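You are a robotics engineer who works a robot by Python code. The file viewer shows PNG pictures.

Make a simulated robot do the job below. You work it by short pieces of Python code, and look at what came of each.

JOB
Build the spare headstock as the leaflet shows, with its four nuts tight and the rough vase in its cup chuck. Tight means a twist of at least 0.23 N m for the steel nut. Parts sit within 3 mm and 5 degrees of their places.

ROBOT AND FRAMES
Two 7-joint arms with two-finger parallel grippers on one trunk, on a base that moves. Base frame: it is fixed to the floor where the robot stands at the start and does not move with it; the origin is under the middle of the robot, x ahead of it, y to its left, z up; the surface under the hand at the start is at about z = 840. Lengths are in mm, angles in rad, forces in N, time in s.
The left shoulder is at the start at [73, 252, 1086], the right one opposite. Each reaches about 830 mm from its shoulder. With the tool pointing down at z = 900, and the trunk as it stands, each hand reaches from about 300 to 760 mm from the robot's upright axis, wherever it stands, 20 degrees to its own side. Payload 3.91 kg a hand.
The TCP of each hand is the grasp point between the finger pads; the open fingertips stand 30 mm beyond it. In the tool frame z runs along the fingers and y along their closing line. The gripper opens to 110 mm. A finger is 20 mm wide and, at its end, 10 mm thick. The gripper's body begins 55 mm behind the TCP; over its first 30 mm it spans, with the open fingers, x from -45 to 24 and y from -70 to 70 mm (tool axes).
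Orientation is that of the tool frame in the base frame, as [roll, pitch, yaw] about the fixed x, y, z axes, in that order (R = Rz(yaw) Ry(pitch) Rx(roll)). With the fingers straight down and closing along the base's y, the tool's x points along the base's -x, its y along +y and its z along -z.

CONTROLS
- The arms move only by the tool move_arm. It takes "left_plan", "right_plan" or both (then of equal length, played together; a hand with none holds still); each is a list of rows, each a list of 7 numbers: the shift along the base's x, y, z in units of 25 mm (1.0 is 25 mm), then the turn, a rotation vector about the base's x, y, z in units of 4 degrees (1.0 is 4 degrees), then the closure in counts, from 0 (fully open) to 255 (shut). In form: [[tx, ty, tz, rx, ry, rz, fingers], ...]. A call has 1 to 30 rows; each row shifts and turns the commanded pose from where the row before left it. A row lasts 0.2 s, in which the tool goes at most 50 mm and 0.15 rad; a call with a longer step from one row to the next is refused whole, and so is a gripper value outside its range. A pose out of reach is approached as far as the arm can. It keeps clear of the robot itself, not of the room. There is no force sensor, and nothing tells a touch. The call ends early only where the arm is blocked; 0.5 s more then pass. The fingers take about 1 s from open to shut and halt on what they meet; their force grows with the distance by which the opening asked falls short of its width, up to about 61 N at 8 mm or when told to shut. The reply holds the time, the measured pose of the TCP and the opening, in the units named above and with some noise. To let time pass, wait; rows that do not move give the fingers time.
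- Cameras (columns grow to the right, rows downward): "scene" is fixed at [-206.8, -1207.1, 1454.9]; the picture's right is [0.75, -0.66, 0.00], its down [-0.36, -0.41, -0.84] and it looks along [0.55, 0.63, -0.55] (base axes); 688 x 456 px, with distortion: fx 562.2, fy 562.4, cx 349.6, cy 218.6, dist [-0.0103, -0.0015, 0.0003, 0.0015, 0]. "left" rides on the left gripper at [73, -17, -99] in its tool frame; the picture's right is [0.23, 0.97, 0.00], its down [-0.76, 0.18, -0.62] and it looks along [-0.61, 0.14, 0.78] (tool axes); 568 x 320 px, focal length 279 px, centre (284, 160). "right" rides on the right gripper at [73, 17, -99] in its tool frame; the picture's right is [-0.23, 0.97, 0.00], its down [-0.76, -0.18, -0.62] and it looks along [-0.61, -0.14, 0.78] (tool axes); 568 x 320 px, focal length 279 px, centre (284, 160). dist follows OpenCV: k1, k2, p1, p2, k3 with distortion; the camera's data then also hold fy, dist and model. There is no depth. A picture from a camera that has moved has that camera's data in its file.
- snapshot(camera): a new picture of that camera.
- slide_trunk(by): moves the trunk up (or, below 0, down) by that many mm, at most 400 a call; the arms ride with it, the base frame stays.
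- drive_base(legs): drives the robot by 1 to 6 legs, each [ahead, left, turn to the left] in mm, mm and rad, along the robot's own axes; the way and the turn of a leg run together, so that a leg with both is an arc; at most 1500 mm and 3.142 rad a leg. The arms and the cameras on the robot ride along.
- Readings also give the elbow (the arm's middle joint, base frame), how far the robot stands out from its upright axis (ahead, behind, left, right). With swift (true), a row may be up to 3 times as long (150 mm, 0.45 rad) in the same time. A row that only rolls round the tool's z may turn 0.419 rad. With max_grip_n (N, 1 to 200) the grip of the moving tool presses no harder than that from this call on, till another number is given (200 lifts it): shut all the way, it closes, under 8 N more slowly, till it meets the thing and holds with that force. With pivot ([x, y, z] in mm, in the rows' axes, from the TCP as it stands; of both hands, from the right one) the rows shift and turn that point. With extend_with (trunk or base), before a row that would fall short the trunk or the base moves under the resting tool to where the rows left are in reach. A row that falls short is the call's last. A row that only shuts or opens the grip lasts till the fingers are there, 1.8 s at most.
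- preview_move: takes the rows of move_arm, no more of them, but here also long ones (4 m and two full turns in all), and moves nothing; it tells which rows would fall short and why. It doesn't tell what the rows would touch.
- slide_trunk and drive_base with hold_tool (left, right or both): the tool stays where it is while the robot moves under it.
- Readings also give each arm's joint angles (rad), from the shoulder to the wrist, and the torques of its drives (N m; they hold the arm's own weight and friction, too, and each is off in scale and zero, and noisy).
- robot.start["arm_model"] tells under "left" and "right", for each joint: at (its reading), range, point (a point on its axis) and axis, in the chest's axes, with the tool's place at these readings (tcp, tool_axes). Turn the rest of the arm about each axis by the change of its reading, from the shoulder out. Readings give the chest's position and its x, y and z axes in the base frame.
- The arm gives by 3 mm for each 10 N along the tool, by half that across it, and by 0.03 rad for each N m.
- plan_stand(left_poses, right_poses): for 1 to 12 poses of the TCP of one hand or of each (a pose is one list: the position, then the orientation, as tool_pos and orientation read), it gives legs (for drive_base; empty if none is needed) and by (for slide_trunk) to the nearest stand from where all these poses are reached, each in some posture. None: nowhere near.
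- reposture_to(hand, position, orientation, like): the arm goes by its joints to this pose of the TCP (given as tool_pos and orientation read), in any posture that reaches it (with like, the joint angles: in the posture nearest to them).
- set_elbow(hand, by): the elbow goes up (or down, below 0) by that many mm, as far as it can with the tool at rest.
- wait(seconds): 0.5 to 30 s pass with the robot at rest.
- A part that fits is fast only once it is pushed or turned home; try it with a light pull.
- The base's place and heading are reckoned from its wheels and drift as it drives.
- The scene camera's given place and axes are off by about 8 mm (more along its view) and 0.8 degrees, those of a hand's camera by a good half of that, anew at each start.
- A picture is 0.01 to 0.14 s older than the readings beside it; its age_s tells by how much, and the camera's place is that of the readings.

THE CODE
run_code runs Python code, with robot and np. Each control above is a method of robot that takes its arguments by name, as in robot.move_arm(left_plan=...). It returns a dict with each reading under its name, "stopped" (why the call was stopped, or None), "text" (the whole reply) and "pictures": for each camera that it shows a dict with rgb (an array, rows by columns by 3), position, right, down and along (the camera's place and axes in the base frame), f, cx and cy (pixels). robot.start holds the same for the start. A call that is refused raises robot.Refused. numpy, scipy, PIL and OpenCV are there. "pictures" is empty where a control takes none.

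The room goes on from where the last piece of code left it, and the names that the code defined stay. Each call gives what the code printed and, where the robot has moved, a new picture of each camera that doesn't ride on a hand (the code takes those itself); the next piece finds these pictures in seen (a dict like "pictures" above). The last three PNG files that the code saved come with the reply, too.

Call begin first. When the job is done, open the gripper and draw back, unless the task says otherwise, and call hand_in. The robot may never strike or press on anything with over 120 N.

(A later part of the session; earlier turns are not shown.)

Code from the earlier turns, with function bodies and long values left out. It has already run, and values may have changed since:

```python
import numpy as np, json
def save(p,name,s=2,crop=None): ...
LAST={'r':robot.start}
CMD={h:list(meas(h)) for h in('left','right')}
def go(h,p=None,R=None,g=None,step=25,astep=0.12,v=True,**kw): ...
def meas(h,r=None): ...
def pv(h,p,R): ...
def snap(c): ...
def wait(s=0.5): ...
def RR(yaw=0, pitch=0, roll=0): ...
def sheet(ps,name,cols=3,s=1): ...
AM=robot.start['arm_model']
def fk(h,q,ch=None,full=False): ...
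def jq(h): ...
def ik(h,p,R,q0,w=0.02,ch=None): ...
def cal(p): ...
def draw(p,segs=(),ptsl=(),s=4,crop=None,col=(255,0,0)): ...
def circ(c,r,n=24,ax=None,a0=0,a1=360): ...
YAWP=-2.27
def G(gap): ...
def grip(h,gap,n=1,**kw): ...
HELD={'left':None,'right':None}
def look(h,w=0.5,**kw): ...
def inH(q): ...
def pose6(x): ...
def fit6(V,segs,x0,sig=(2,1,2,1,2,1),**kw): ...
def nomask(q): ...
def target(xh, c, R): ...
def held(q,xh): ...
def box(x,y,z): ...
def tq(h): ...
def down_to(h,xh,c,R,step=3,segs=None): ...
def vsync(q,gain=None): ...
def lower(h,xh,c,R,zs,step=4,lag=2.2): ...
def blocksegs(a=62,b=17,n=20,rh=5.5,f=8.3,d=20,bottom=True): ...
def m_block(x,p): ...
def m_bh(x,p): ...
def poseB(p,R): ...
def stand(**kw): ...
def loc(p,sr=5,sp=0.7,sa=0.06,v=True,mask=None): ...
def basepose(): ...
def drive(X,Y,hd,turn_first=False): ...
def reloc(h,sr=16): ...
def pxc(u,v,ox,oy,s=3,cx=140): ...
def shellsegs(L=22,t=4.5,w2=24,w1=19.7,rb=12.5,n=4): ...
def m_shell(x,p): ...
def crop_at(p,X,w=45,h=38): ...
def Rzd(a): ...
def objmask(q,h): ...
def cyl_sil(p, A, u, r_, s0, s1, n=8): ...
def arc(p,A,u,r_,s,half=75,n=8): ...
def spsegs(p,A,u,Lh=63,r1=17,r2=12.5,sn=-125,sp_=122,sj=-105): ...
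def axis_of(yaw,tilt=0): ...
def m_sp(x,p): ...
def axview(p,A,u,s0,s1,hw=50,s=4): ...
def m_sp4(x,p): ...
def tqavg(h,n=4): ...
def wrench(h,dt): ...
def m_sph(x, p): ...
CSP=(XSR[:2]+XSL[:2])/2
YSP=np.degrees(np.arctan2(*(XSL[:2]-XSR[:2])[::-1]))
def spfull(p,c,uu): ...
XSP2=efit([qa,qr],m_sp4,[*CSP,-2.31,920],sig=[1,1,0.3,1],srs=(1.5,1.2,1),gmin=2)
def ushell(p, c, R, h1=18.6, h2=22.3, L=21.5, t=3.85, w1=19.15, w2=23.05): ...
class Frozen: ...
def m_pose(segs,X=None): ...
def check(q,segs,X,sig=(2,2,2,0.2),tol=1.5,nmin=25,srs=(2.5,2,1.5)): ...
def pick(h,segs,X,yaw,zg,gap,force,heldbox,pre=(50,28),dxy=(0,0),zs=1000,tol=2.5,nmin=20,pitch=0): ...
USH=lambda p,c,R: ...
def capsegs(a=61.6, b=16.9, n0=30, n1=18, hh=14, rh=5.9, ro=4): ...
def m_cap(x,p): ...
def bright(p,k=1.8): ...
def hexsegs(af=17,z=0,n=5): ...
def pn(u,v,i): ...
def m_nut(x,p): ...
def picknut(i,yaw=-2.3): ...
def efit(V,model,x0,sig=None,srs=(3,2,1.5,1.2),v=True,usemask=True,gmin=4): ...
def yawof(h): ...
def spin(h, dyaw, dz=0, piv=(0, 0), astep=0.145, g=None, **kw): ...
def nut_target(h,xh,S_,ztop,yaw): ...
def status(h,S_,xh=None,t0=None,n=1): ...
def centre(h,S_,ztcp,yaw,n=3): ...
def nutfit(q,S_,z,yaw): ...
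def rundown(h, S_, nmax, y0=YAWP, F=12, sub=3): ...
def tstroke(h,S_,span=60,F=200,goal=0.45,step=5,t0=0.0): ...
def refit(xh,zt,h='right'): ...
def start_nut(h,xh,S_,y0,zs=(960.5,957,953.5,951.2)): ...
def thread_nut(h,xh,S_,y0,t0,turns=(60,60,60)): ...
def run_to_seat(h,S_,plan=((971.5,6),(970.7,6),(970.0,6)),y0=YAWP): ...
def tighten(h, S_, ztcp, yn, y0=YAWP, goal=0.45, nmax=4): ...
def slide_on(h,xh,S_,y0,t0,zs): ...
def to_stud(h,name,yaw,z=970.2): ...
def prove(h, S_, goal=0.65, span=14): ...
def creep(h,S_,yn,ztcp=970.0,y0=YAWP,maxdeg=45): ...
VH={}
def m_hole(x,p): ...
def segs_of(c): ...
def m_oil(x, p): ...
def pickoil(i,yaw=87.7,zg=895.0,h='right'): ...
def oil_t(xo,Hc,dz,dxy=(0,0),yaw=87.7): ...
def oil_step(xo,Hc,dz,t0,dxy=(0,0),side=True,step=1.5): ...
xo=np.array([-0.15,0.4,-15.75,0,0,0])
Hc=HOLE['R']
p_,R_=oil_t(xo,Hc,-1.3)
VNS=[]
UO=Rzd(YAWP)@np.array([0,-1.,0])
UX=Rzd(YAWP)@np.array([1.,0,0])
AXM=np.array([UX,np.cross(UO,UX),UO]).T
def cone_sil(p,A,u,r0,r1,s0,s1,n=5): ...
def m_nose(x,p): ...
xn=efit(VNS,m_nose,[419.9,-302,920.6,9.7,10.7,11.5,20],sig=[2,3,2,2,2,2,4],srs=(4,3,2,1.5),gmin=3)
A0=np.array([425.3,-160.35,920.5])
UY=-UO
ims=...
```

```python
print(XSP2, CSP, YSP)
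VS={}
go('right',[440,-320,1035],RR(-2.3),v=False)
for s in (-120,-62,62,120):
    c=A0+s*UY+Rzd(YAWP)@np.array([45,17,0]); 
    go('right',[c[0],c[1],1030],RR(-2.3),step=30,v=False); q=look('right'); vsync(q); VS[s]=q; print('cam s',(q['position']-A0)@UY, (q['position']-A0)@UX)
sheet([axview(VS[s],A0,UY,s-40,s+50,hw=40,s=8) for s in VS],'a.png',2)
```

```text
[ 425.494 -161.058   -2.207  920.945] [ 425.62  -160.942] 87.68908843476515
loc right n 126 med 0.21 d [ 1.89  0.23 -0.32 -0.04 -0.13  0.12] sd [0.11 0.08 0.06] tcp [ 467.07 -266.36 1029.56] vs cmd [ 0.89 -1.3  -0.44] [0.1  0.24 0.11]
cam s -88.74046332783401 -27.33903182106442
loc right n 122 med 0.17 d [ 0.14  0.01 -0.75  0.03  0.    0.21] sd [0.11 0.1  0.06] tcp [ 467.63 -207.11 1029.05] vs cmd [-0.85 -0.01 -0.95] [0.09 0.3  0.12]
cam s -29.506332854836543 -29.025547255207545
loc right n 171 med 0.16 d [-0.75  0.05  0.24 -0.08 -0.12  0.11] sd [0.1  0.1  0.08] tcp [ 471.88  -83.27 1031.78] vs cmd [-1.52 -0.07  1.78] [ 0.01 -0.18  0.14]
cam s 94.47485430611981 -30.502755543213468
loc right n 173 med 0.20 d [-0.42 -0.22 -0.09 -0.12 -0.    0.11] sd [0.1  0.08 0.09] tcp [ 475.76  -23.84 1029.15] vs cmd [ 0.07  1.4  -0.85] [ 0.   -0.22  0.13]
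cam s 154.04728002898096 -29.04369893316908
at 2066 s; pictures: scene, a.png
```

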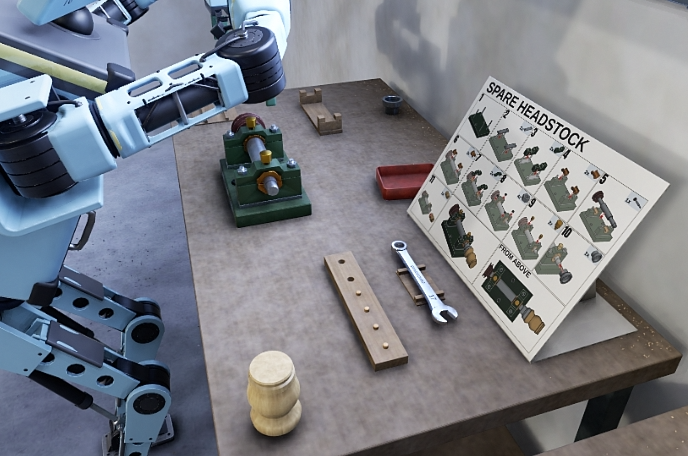

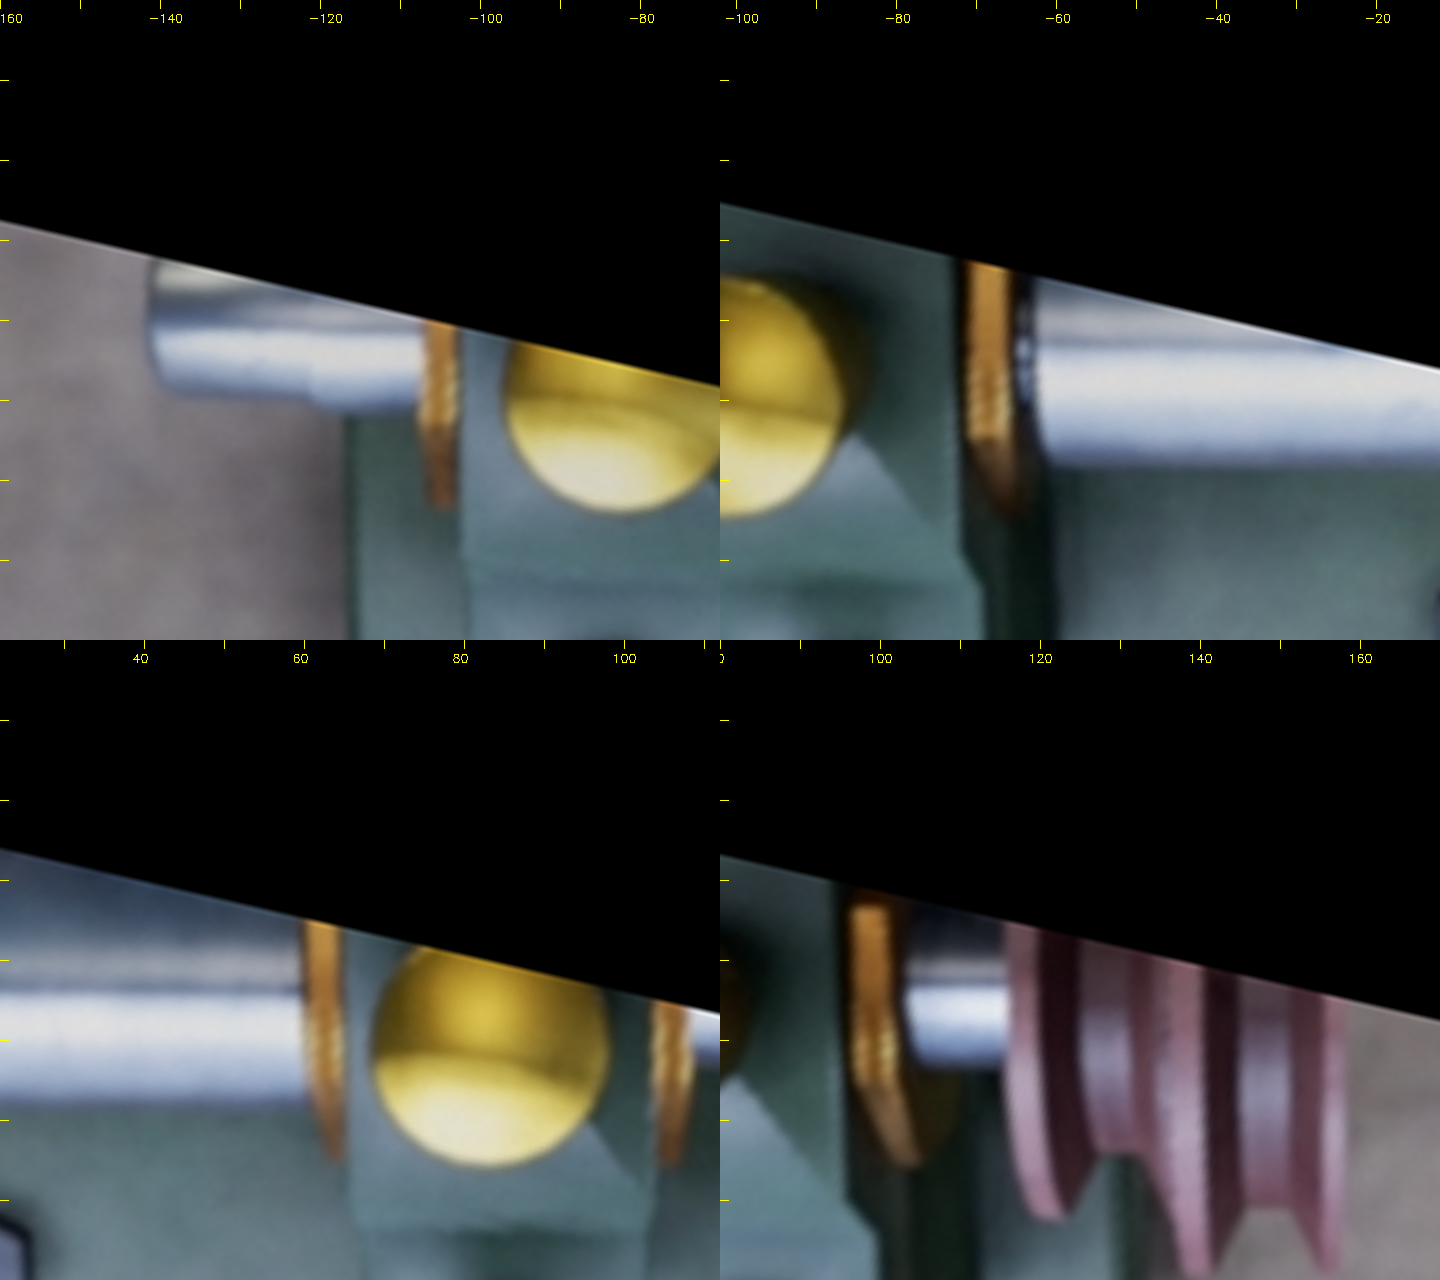

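```python
VS={}
for s in (121,63,-61,-130):
    c=A0+s*UY+Rzd(YAWP)@np.array([15,-15,0]); 
    go('right',[c[0],c[1],1022],RR(-2.3),step=30,v=False); q=look('right'); vsync(q); VS[s]=q; print('cam s',(q['position']-A0)@UY, (q['position']-A0)@UX)
sheet([axview(VS[s],A0,UY,s-45,s+45,hw=36,s=9) for s in VS],'a.png',2)
```

```text
loc right n 115 med 0.22 d [ 0.02 -0.66  1.11 -0.05 -0.02  0.11] sd [0.12 0.1  0.1 ] tcp [ 444.52  -53.93 1022.47] vs cmd [0.03 1.1  0.47] [-0.01 -0.22  0.11]
cam s 122.78068239363058 -59.07724155761602
loc right n 93 med 0.19 d [ 1.1  -0.04 -0.83 -0.02 -0.04 -0.01] sd [0.13 0.13 0.1 ] tcp [ 443.75 -113.08 1021.94] vs cmd [ 1.56 -0.09 -0.06] [ 0.1   0.19 -0.29]
cam s 64.02385787592449 -56.68498337918009
loc right n 119 med 0.17 d [-0.07 -0.81  0.33  0.06  0.01  0.06] sd [0.11 0.09 0.09] tcp [ 438.55 -238.09 1023.05] vs cmd [ 1.27 -1.2   1.05] [ 0.07  0.23 -0.31]
cam s -61.029483252687726 -56.85619649554273
loc right n 146 med 0.19 d [ 0.83 -0.31 -0.11 -0.09 -0.04  0.05] sd [0.1  0.07 0.07] tcp [ 435.03 -305.25 1021.63] vs cmd [ 0.49  0.58 -0.37] [-0.05 -0.17  0.12]
cam s -128.66742432258687 -58.51207763048276
at 2072 s; pictures: scene, a.png
```

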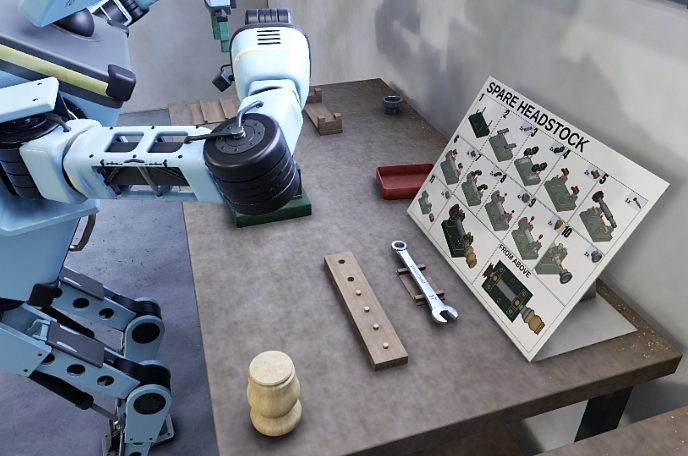

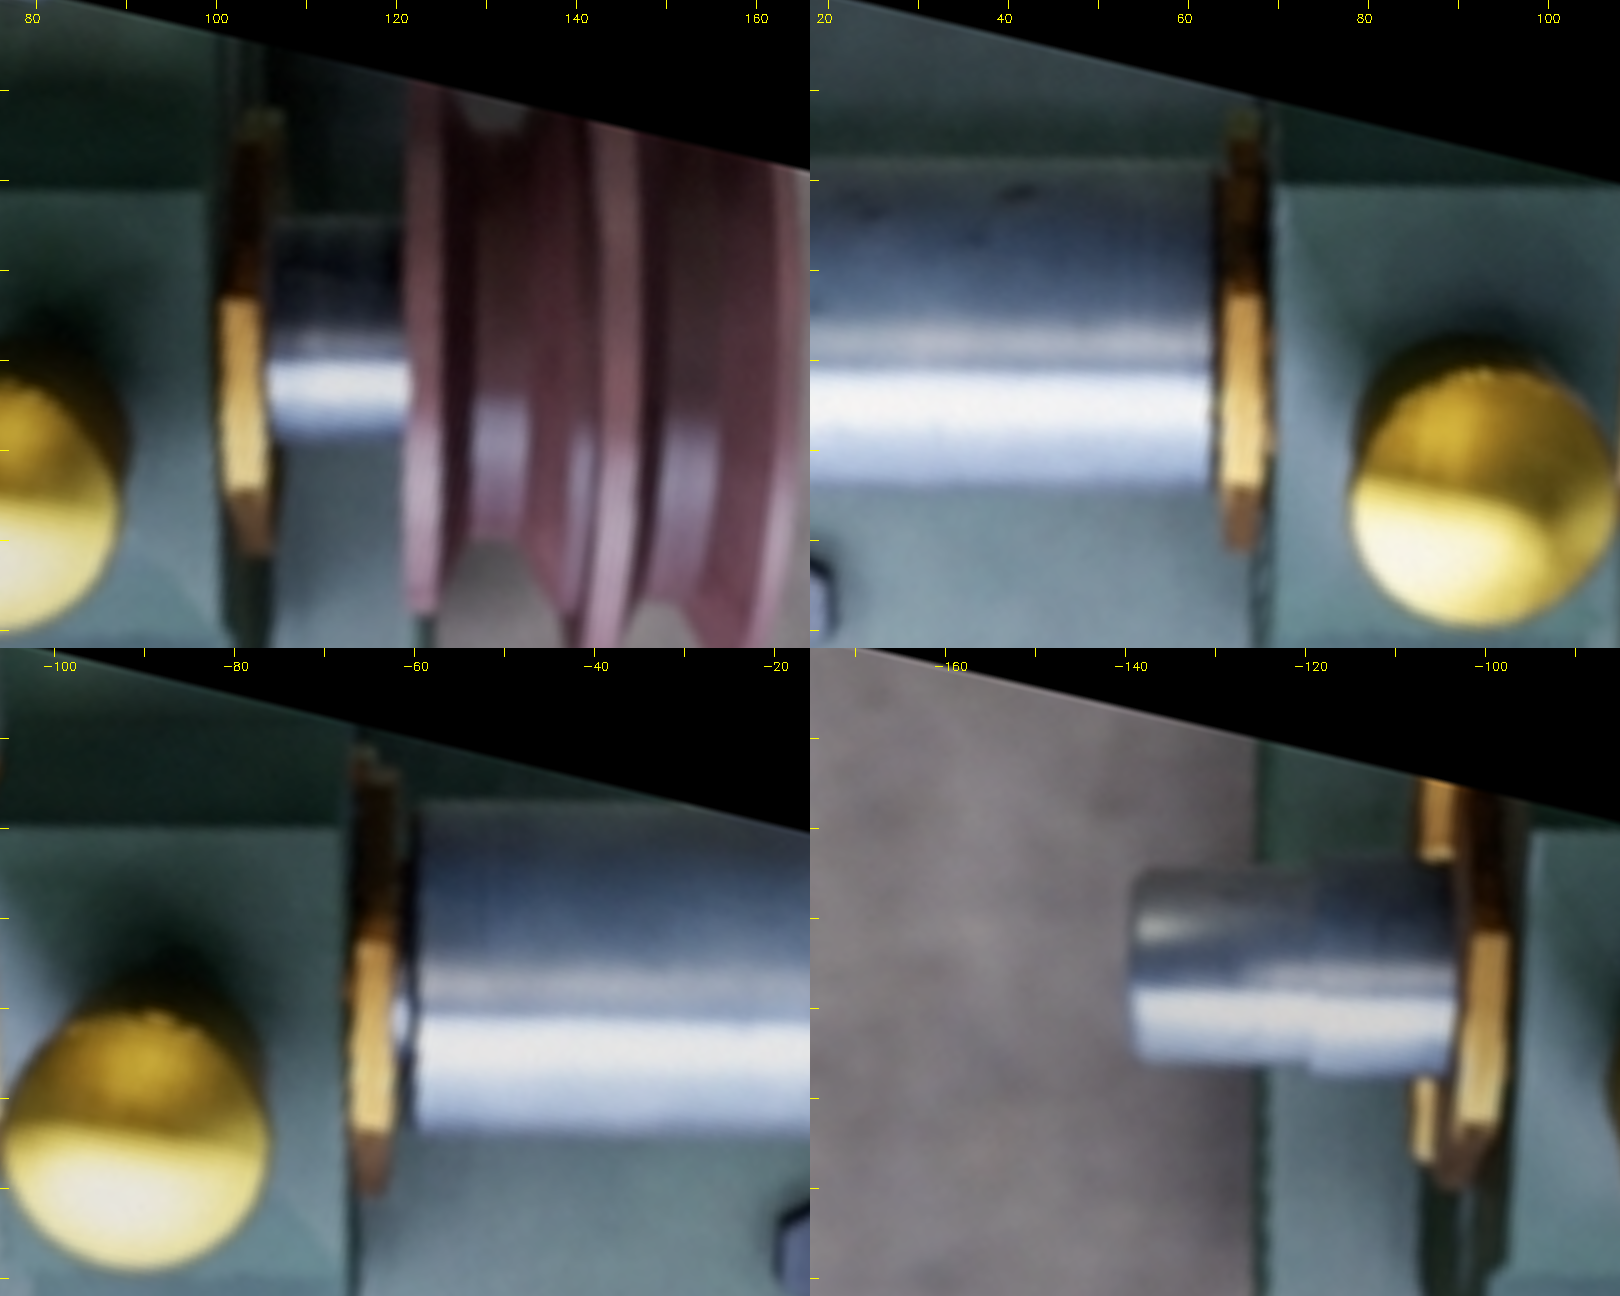

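```python
def isview(v): return isinstance(v,dict) and 'rgb' in v
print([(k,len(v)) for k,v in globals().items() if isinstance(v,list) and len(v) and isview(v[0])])
```

```text
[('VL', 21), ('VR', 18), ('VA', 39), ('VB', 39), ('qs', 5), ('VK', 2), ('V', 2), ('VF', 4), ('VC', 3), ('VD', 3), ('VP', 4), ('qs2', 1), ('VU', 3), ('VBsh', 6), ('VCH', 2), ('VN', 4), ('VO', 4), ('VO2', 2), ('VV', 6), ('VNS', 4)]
at 2072 s; pictures: none, as the robot has not moved
```

```python
VLF=[]
go('right',[480,-480,1050],RR(-2.3),step=30,v=False)
for pos,yaw,pit in (((600,-690,1040),-2.3,35),((580,-480,985),-2.3,35)):
    o=pv('right',pos,RR(yaw,pit))
    if not o.startswith('every'): print(pos,o[:200]); continue
    go('right',pos,RR(yaw,pit),step=25,v=False); wait(0.5); q=cal(snap('right')) if False else look('right'); VLF.append(q)
for i,q in enumerate(VLF): save(np.ascontiguousarray(q['rgb'][::-1,::-1]),'l%d.png'%i,3)
go('right',[480,-480,1050],RR(-2.3),step=30,v=False)
```

```text
loc right n 0 med 0.00 d [0. 0. 0. 0. 0. 0.] sd [0.7 0.7 0.7] tcp [ 598.13 -692.11 1039.89] vs cmd [-1.87 -2.11 -0.11] [0.28 0.32 0.06]
loc right n 4 med 0.54 d [ 0.01 -0.06  0.65 -0.04 -0.    0.02] sd [0.35 0.28 0.32] tcp [ 578.88 -482.24  984.27] vs cmd [-1.12 -2.24 -0.73] [ 0.06  0.13 -0.11]
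at 2083 s; pictures: scene, l0.png, l1.png
```

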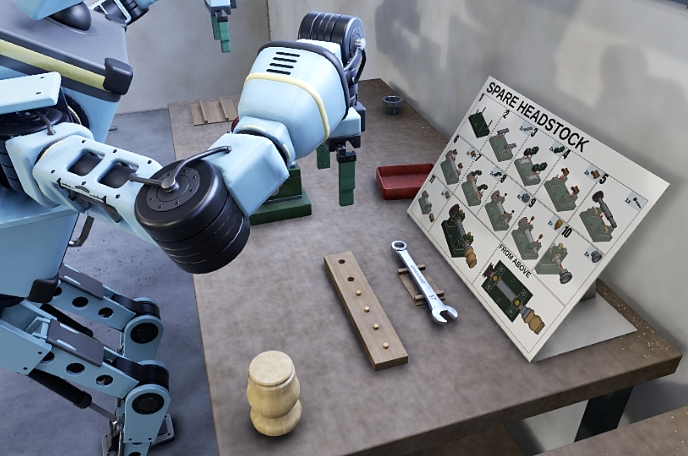

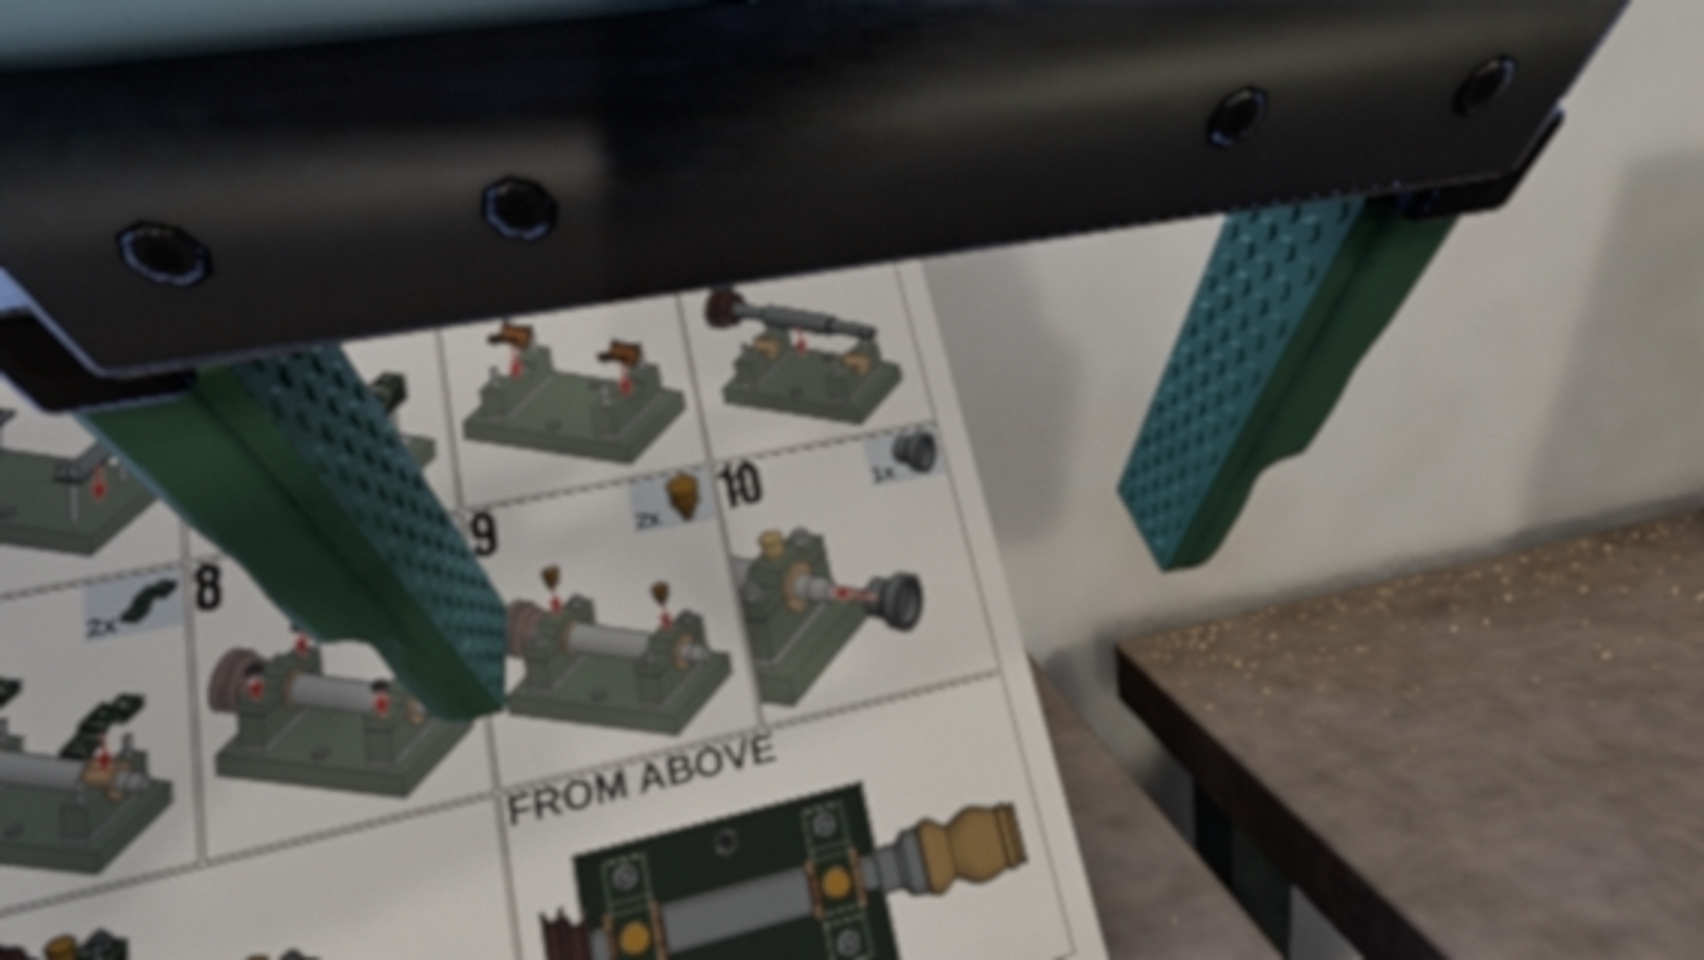

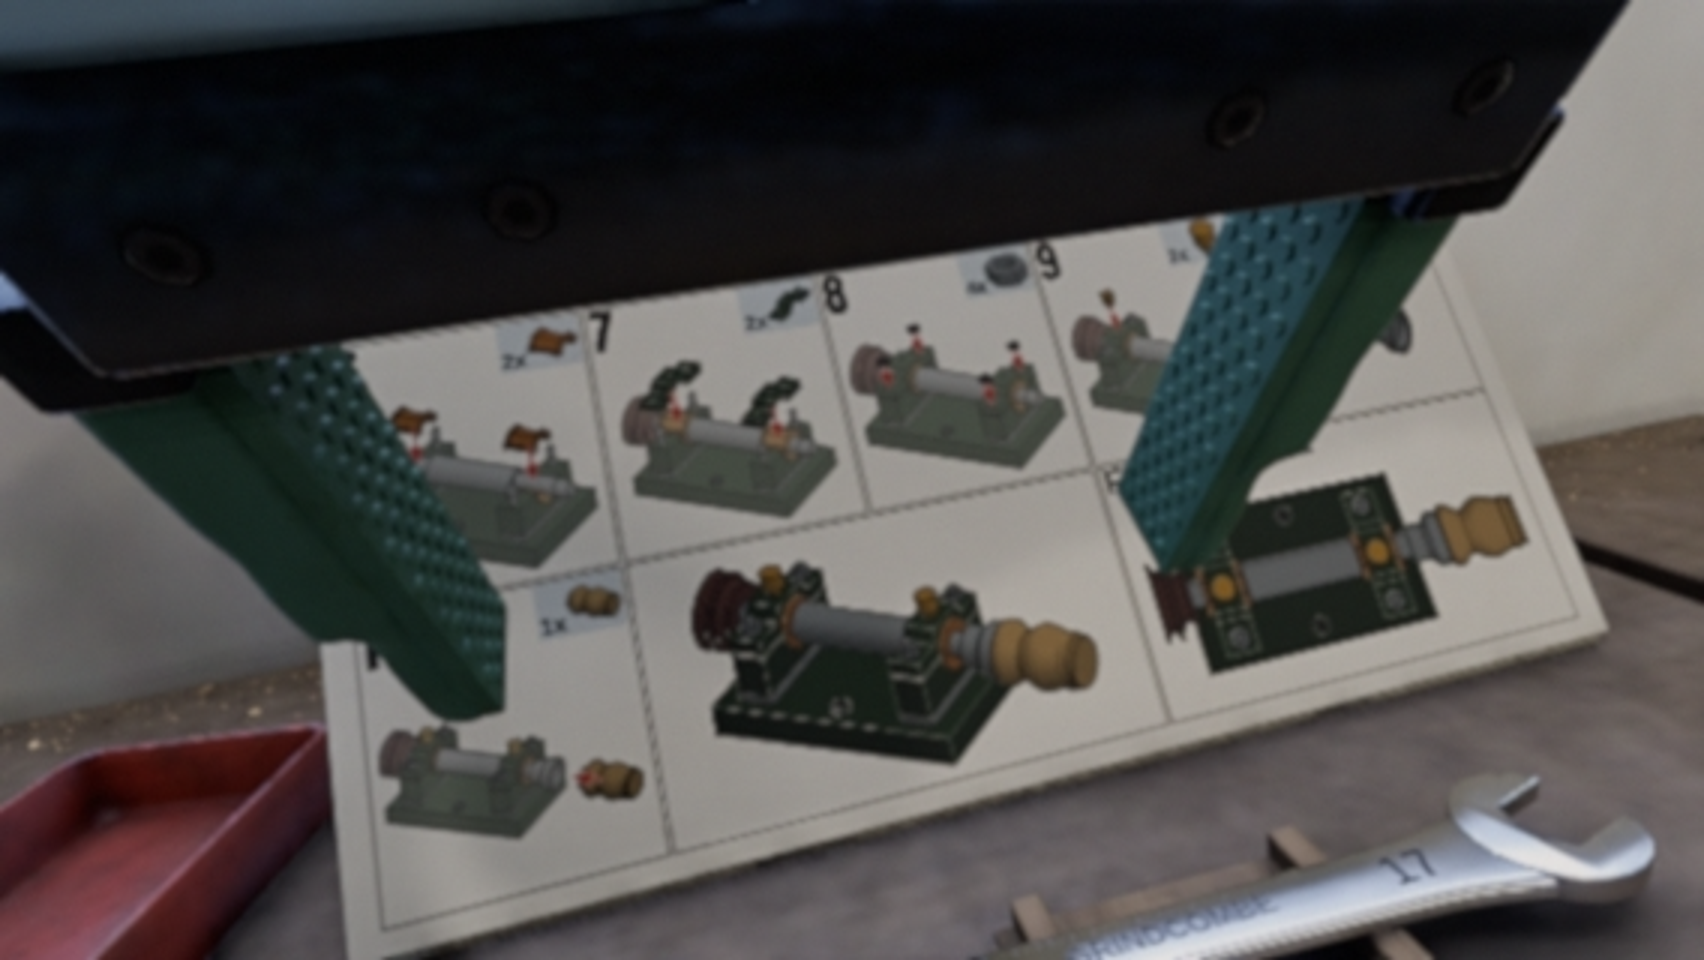

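```python
for nm,R in (('opt1',RR(-92.27,-45)),('opt2',RR(87.73,45))):
    for p in ((418,-313,920),(416,-370,920),(414,-420,920),(416,-400,1000)):
        print(nm,p,pv('right',p,R)[:260])
print(jq('right')); print([ (j['range']) for j in robot.start['arm_model']['right']['joints']] if 'joints' in robot.start['arm_model']['right'] else robot.start['arm_model']['right'].keys())
print(stand(right=[((850,135,875),RR(0,45))])); print(stand(right=[((850,135,875),RR(180,-45))])); print(stand(left=[((850,135,875),RR(0,45))]))
print(basepose())
```

```text
opt1 (418, -313, 920) every row is in reach
opt1 (416, -370, 920) every row is in reach
opt1 (414, -420, 920) every row is in reach
opt1 (416, -400, 1000) every row is in reach
opt2 (418, -313, 920) every row is in reach
opt2 (416, -370, 920) every row is in reach
opt2 (414, -420, 920) every row is in reach
opt2 (416, -400, 1000) every row is in reach
[ 2.133  1.077 -1.21   1.843  1.705 -1.951  0.834]
dict_keys(['at', 'range', 'point', 'axis', 'slides', 'tcp', 'tool_axes'])
legs: [[150.0, 225.0, 0.0], [0.0, 0.0, 0.262]] by: 0.0
legs: [[150.0, 225.0, 0.0], [0.0, 0.0, 0.262]] by: 0.0
legs: [[150.0, 0.0, 0.0]] by: 0.0
(np.float64(6.53136127797888), np.float64(-132.07584714793992), np.float64(0.08106116844961032))
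at 2083 s; pictures: scene
```

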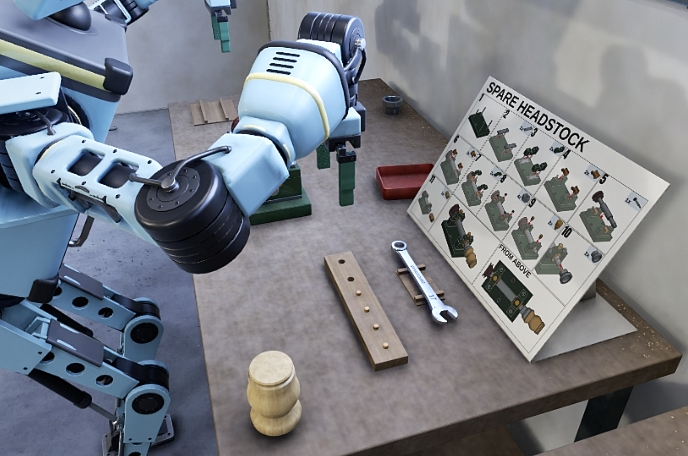

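```python
print(LAST['r']['text'])
print(np.array(AM['right']['range']).round(2))
def hyp(h,p,R,base,q0=None):
    xb,yb,hb=basepose(); Rr=Rzd(hb-base[2]); pn=Rr@(np.array(p,float)-[base[0],base[1],0])+[xb,yb,0]
    q,e=ik(h,pn,Rr@R,jq(h) if q0 is None else q0); return q.round(2),round(e,2)
for base in ((10,250,48),(10,250,35),(10,300,30),(10,200,48),(10,380,0),(40,300,30)):
    print(base,[hyp('right',(850,135,875),R,base) for R in (RR(0,45),RR(180,-45))])
for nm,R in (('opt1',RR(-92.27,-45)),('opt2',RR(87.73,45))):
    for p in ((418,-313,920),(414,-400,920)):
        q,e=ik('right',np.array(p,float),R,jq('right')); print(nm,q.round(2),round(e,2),fk('right',q,full=True)[2][[3,4,5,6]].round())
```

```text
time: 2082.7
left_tool_pos: [492.4, 71.5, 1070.0]
left_orientation: [-3.14, -0.001, 2.762]
left_finger_gap: 110.1
left_joint angles: [2.136, 1.22, -1.127, 1.958, -1.354, 2.012, -2.349]
left_joint torques: [12.38, 0.24, 7.56, -1.86, 0.28, -0.16, 0.01]
left_elbow: [357.5, 313.1, 1120.8]
right_tool_pos: [269.1, -624.8, 1048.9]
right_orientation: [-3.138, -0.001, 2.727]
right_finger_gap: 110.1
right_joint angles: [2.133, 1.077, -1.21, 1.843, 1.705, -1.951, 0.834]
right_joint torques: [14.17, -0.78, 8.4, -0.53, 0.16, -0.02, 0.03]
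right_elbow: [-0.9, -711.3, 1123.2]
right joints allow a turn about the tool's z of: [2.094, -3.84]
trunk travel left (down, up): [-355.0, 160.0]
robot x, y, heading: [-41.6, -126.1, -0.375]
stands out: [525.0, 302.0, 629.0, 606.0]
chest position: [8.1, -144.8, 1112.0]
chest axes: [[0.8079, -0.3218, -0.4938], [0.37, 0.929, -0.0001], [0.4588, -0.1826, 0.8696]]
[[-1.15  2.97]
 [-0.4   2.57]
 [-2.57  2.57]
 [ 0.03  2.51]
 [-2.86  2.86]
 [-2.01  2.01]
 [-3.    3.  ]]
(10, 250, 48) [(array([ 0.85,  1.6 , -0.64,  1.64,  0.79, -0.87,  1.29]), np.float64(0.0)), (array([ 0.2 ,  1.8 , -0.2 ,  1.64,  0.83, -0.71, -1.63]), np.float64(0.0))]
(10, 250, 35) [(array([ 1.48,  1.15, -1.01,  1.47,  0.68, -1.07,  1.04]), np.float64(0.0)), (array([ 1.68,  1.19, -1.3 ,  1.47,  0.74, -1.01, -2.02]), np.float64(0.0))]
(10, 300, 30) [(array([ 1.49,  1.09, -0.99,  1.4 ,  0.71, -1.02,  0.92]), np.float64(0.0)), (array([ 1.73,  1.14, -1.34,  1.4 ,  0.78, -0.94, -2.11]), np.float64(0.0))]
(10, 200, 48) [(array([ 1.15,  1.45, -0.81,  1.62,  0.72, -1.03,  1.25]), np.float64(0.0)), (array([ 1.34,  1.47, -1.04,  1.62,  0.73, -1.01, -1.86]), np.float64(0.0))]
(10, 380, 0) [(array([ 1.88,  0.09, -1.03,  0.26,  0.88, -0.72,  0.19]), np.float64(0.2)), (array([ 1.91, -0.14,  1.3 ,  0.27, -1.15, -0.69,  2.95]), np.float64(0.22))]
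(40, 300, 30) [(array([ 1.46,  1.17, -1.  ,  1.55,  0.69, -1.06,  1.02]), np.float64(0.0)), (array([ 1.67,  1.2 , -1.3 ,  1.55,  0.74, -0.99, -2.03]), np.float64(0.0))]
opt1 [ 1.62  1.19 -1.19  2.2   1.88 -0.97  2.44] 0.01 [[ 213. -683. 1045.]
 [ 294. -619. 1044.]
 [ 413. -447. 1054.]
 [ 414. -408. 1015.]]
opt1 [ 1.29  1.37 -0.84  2.11  2.05 -1.1   2.14] 0.0 [[ 151. -705. 1053.]
 [ 247. -666. 1050.]
 [ 409. -534. 1054.]
 [ 410. -495. 1015.]]
opt2 [ 1.36  1.13 -0.89  2.2   1.8  -1.1  -0.67] 0.0 [[ 210. -675. 1009.]
 [ 291. -613. 1019.]
 [ 413. -447. 1054.]
 [ 414. -408. 1015.]]
opt2 [ 1.01  1.29 -0.51  2.11  1.98 -1.2  -0.95] 0.0 [[ 150. -699. 1020.]
 [ 245. -661. 1027.]
 [ 409. -534. 1054.]
 [ 410. -495. 1015.]]
at 2083 s; pictures: none, as the robot has not moved
```

```python
go('right',[430,-400,1090],RR(-2.3),step=30,v=False)
go('left',[400,200,1090],RR(0),step=30,v=False)
drive(5,300,30)
print(meas('right')[0],meas('left')[0],yawof('right'))
q=reloc('right'); q=look('right'); vsync(q); print(basepose())
save(q,'a.png',2)
```

```text
drive [[-0.8270150686641156, 432.1142085214124, 0], [0, 0, 0.5221839913133394]] None [] [  6.3 306.4  30.4]
[ 510.71   288.285 1090.7  ] [ 180.733  793.672 1089.9  ] 28.304541238294544
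loc right n 159 med 0.18 d [-1.96 -5.05  0.42 -0.04  0.09 -0.23] sd [0.15 0.15 0.12] tcp [ 507.16  285.03 1090.4 ] vs cmd [-3.55 -3.26 -0.3 ] [-0.08  0.01 -0.39]
loc right n 148 med 0.18 d [-0.1  -0.11  0.4  -0.04  0.07 -0.  ] sd [0.15 0.15 0.12] tcp [ 507.12  285.04 1090.39] vs cmd [-1.62  1.82 -0.31] [-0.08 -0.   -0.17]
(np.float64(4.4272252241708125), np.float64(303.4082982997973), np.float64(30.332809838489613))
at 2092 s; pictures: scene, a.png
```

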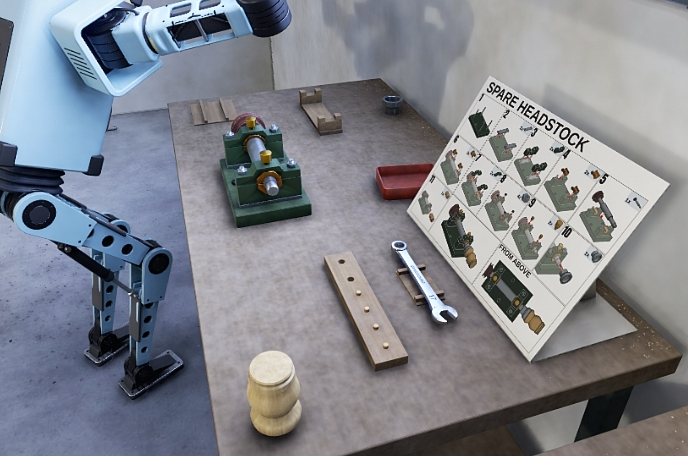

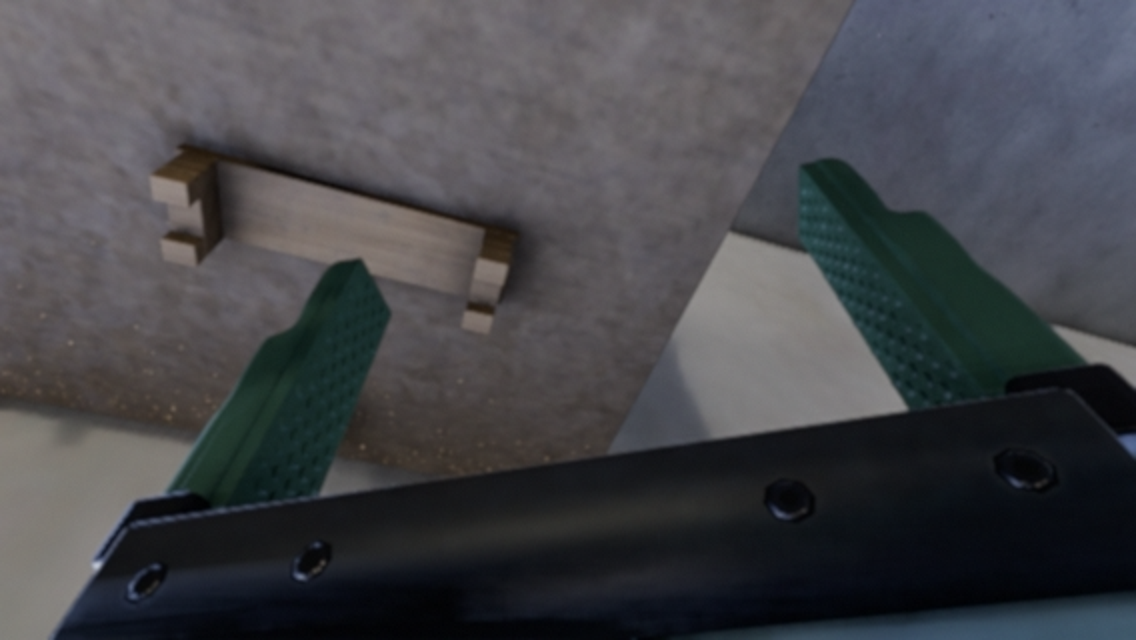

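```python
VCK=[]
for pos,yaw,pit in (((740,135,1000),0,10),((790,120,950),0,25),((800,120,925),0,35),((800,60,950),40,20)):
    o=pv('right',pos,RR(yaw,pit))
    if not o.startswith('every'): print(pos,o[:200]); continue
    go('right',pos,RR(yaw,pit),step=25,v=False); q=look('right'); 
    if q['n']>25: vsync(q)
    VCK.append(q)
go('right',[740,100,1000],RR(40,0),step=25,v=False)
sheet([draw(q,s=5,crop=crop_at(q,[850,135,865],70,55)) for q in VCK],'a.png',2)
```

```text
loc right n 41 med 0.21 d [-1.33  0.11  0.15 -0.04  0.03  0.01] sd [0.18 0.14 0.29] tcp [ 737.6   135.44 1000.89] vs cmd [-2.4   0.44  0.89] [-0.37  0.15 -0.11]
loc right n 4 med 0.28 d [-0.75 -0.23  0.21 -0.01  0.01 -0.01] sd [0.32 0.4  0.46] tcp [791.59 119.49 949.48] vs cmd [ 1.59 -0.51 -0.52] [ 0.12  0.3  -0.27]
loc right n 0 med 0.00 d [0. 0. 0. 0. 0. 0.] sd [0.7 0.7 0.7] tcp [801.57 118.07 924.57] vs cmd [ 1.57 -1.93 -0.43] [-0.14  0.05 -0.12]
loc right n 0 med 0.00 d [0. 0. 0. 0. 0. 0.] sd [0.7 0.7 0.7] tcp [801.88  61.12 949.45] vs cmd [ 1.88  1.12 -0.55] [ 0.28 -0.09 -0.15]
at 2102 s; pictures: scene, a.png
```

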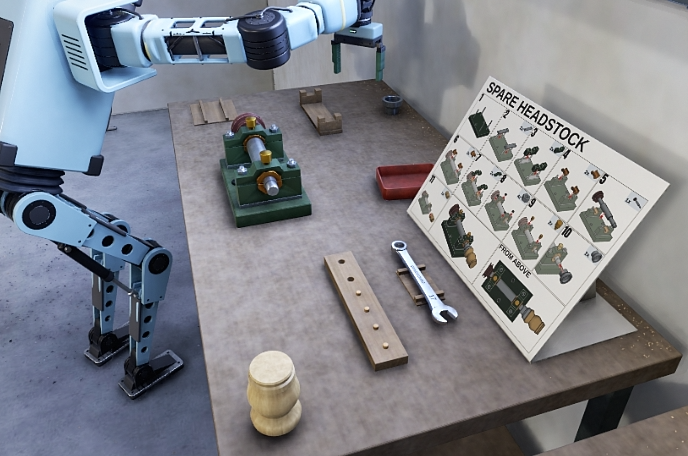

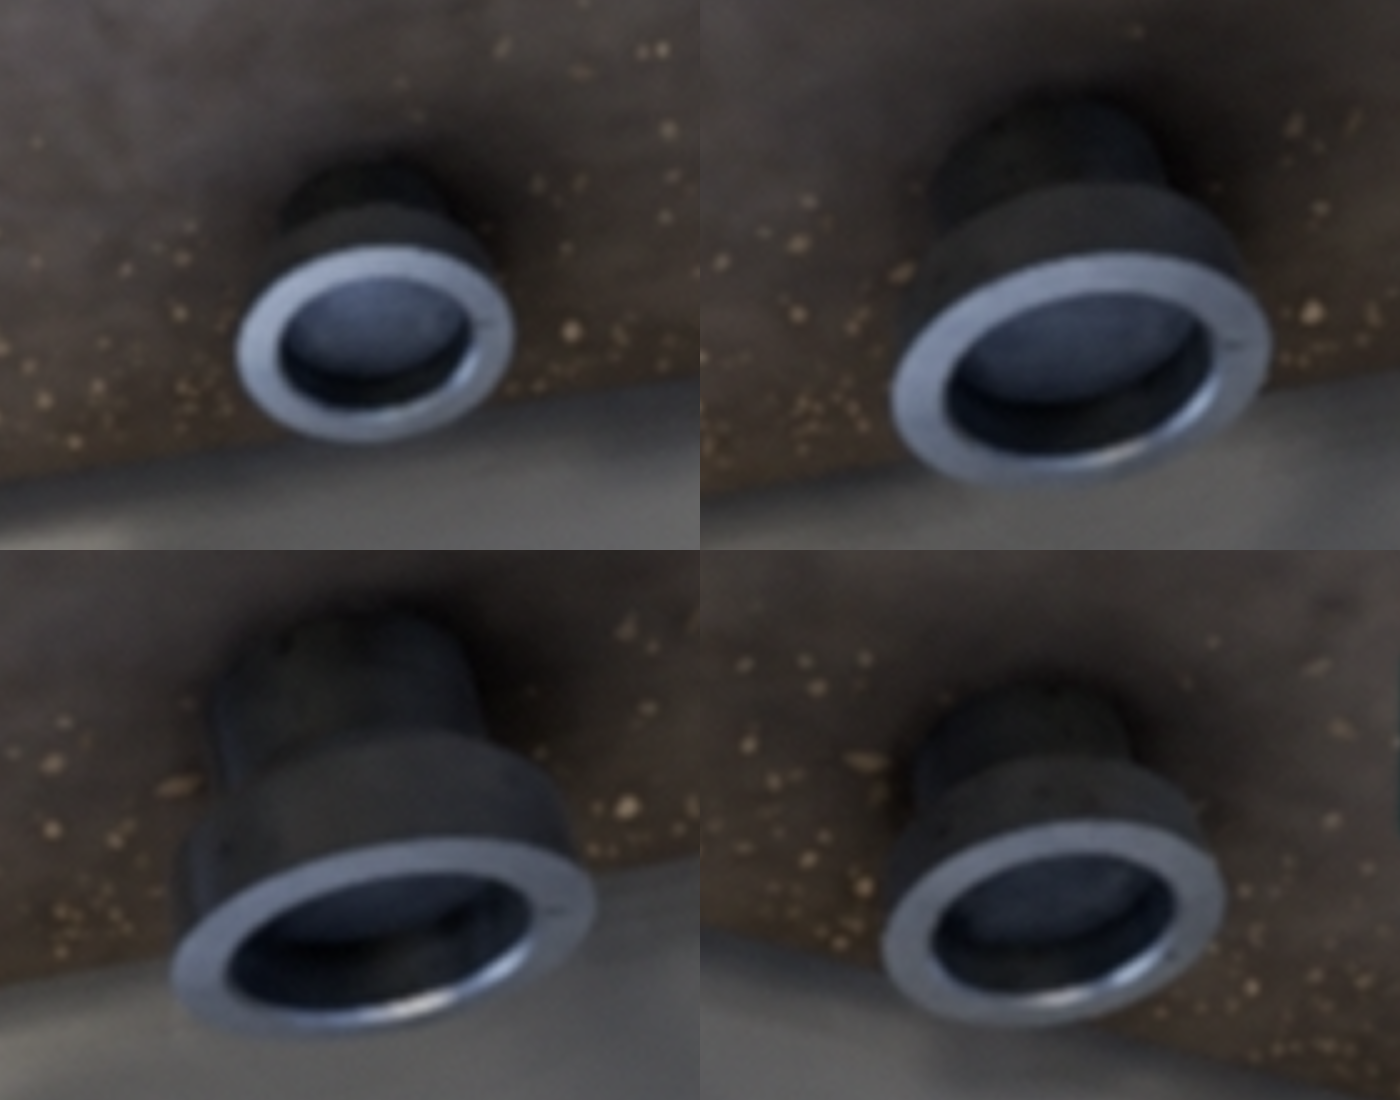

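```python
def m_ck(x,p):
    A=np.array([x[0],x[1],0.]); w=p['position']-A; a0=np.degrees(np.arctan2(w[1],w[0]))
    S=segs_of(circ([x[0],x[1],x[2]],x[3],24))+segs_of(circ([x[0],x[1],x[2]],x[4],12,a0=a0-80,a1=a0+80))
    return S
xc=efit(VCK,m_ck,[850,135,880,27,19.5],sig=[6,6,6,4,4],srs=(8,5,3,2,1.5),gmin=3)
def m_ck2(x,p):
    A=np.array([xc[0],xc[1],0.]); w=p['position']-A; a0=np.degrees(np.arctan2(w[1],w[0]))
    S=segs_of(circ([xc[0],xc[1],x[0]],xc[3],10,a0=a0-40,a1=a0+40))+segs_of(circ([xc[0],xc[1],x[1]],x[3],10,a0=a0+180-40,a1=a0+180+40))+segs_of(circ([xc[0],xc[1],841],x[2],10,a0=a0-60,a1=a0+60))
    return S
xc2=efit(VCK,m_ck2,[xc[2]-15,xc[2]-10,19,xc[4]-0.5],sig=[5,5,3,0.1],srs=(5,3,2,1.5),gmin=1)
sheet([draw(dict(q,rgb=np.clip(q['rgb']*1.8,0,255).astype(np.uint8)),m_ck(xc,q)+m_ck2(xc2,q),s=5,crop=crop_at(q,[850,135,865],60,55)) for q in VCK],'a.png',2)
```

```text
fit [852.171 135.66  879.482  23.259  23.574] 
  sd [0.199 0.111 0.134 0.077 0.115] n 92 med px 0.45
fit [866.745 868.285  15.787  23.09 ] 
  sd [0.109 0.122 0.167 0.099] n 103 med px 0.21
at 2102 s; pictures: a.png
```

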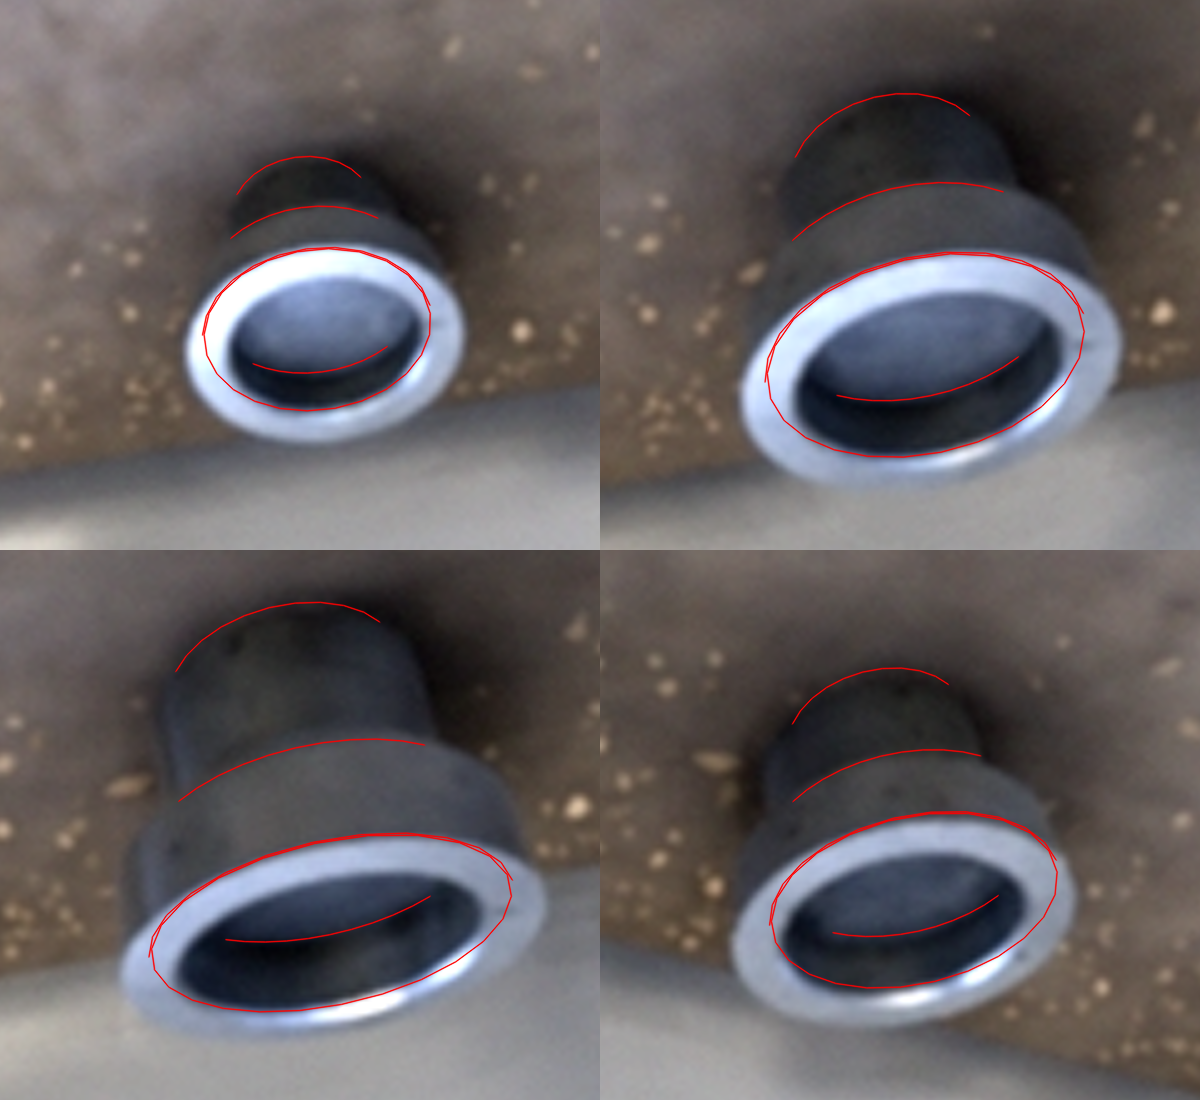

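```python
xc=efit(VCK,m_ck,[856,136,879,27.3,19.3],sig=[6,6,6,4,4],srs=(3,2.5,2,1.5),gmin=3)
xc2=efit(VCK,m_ck2,[xc[2]-14,xc[2]-10,19,xc[4]-0.7],sig=[5,5,3,0.1],srs=(4,3,2,1.5),gmin=1)
sheet([draw(dict(q,rgb=np.clip(q['rgb']*1.8,0,255).astype(np.uint8)),m_ck(xc,q)+m_ck2(xc2,q),s=5,crop=crop_at(q,[850,135,865],60,55)) for q in VCK],'a.png',2)
```

```text
fit [856.044 135.947 880.673  28.325  20.752] 
  sd [0.166 0.054 0.118 0.057 0.085] n 133 med px 0.29
fit [868.092 868.011  18.041  20.065] 
  sd [0.111 0.118 0.144 0.098] n 105 med px 0.19
at 2102 s; pictures: a.png
```

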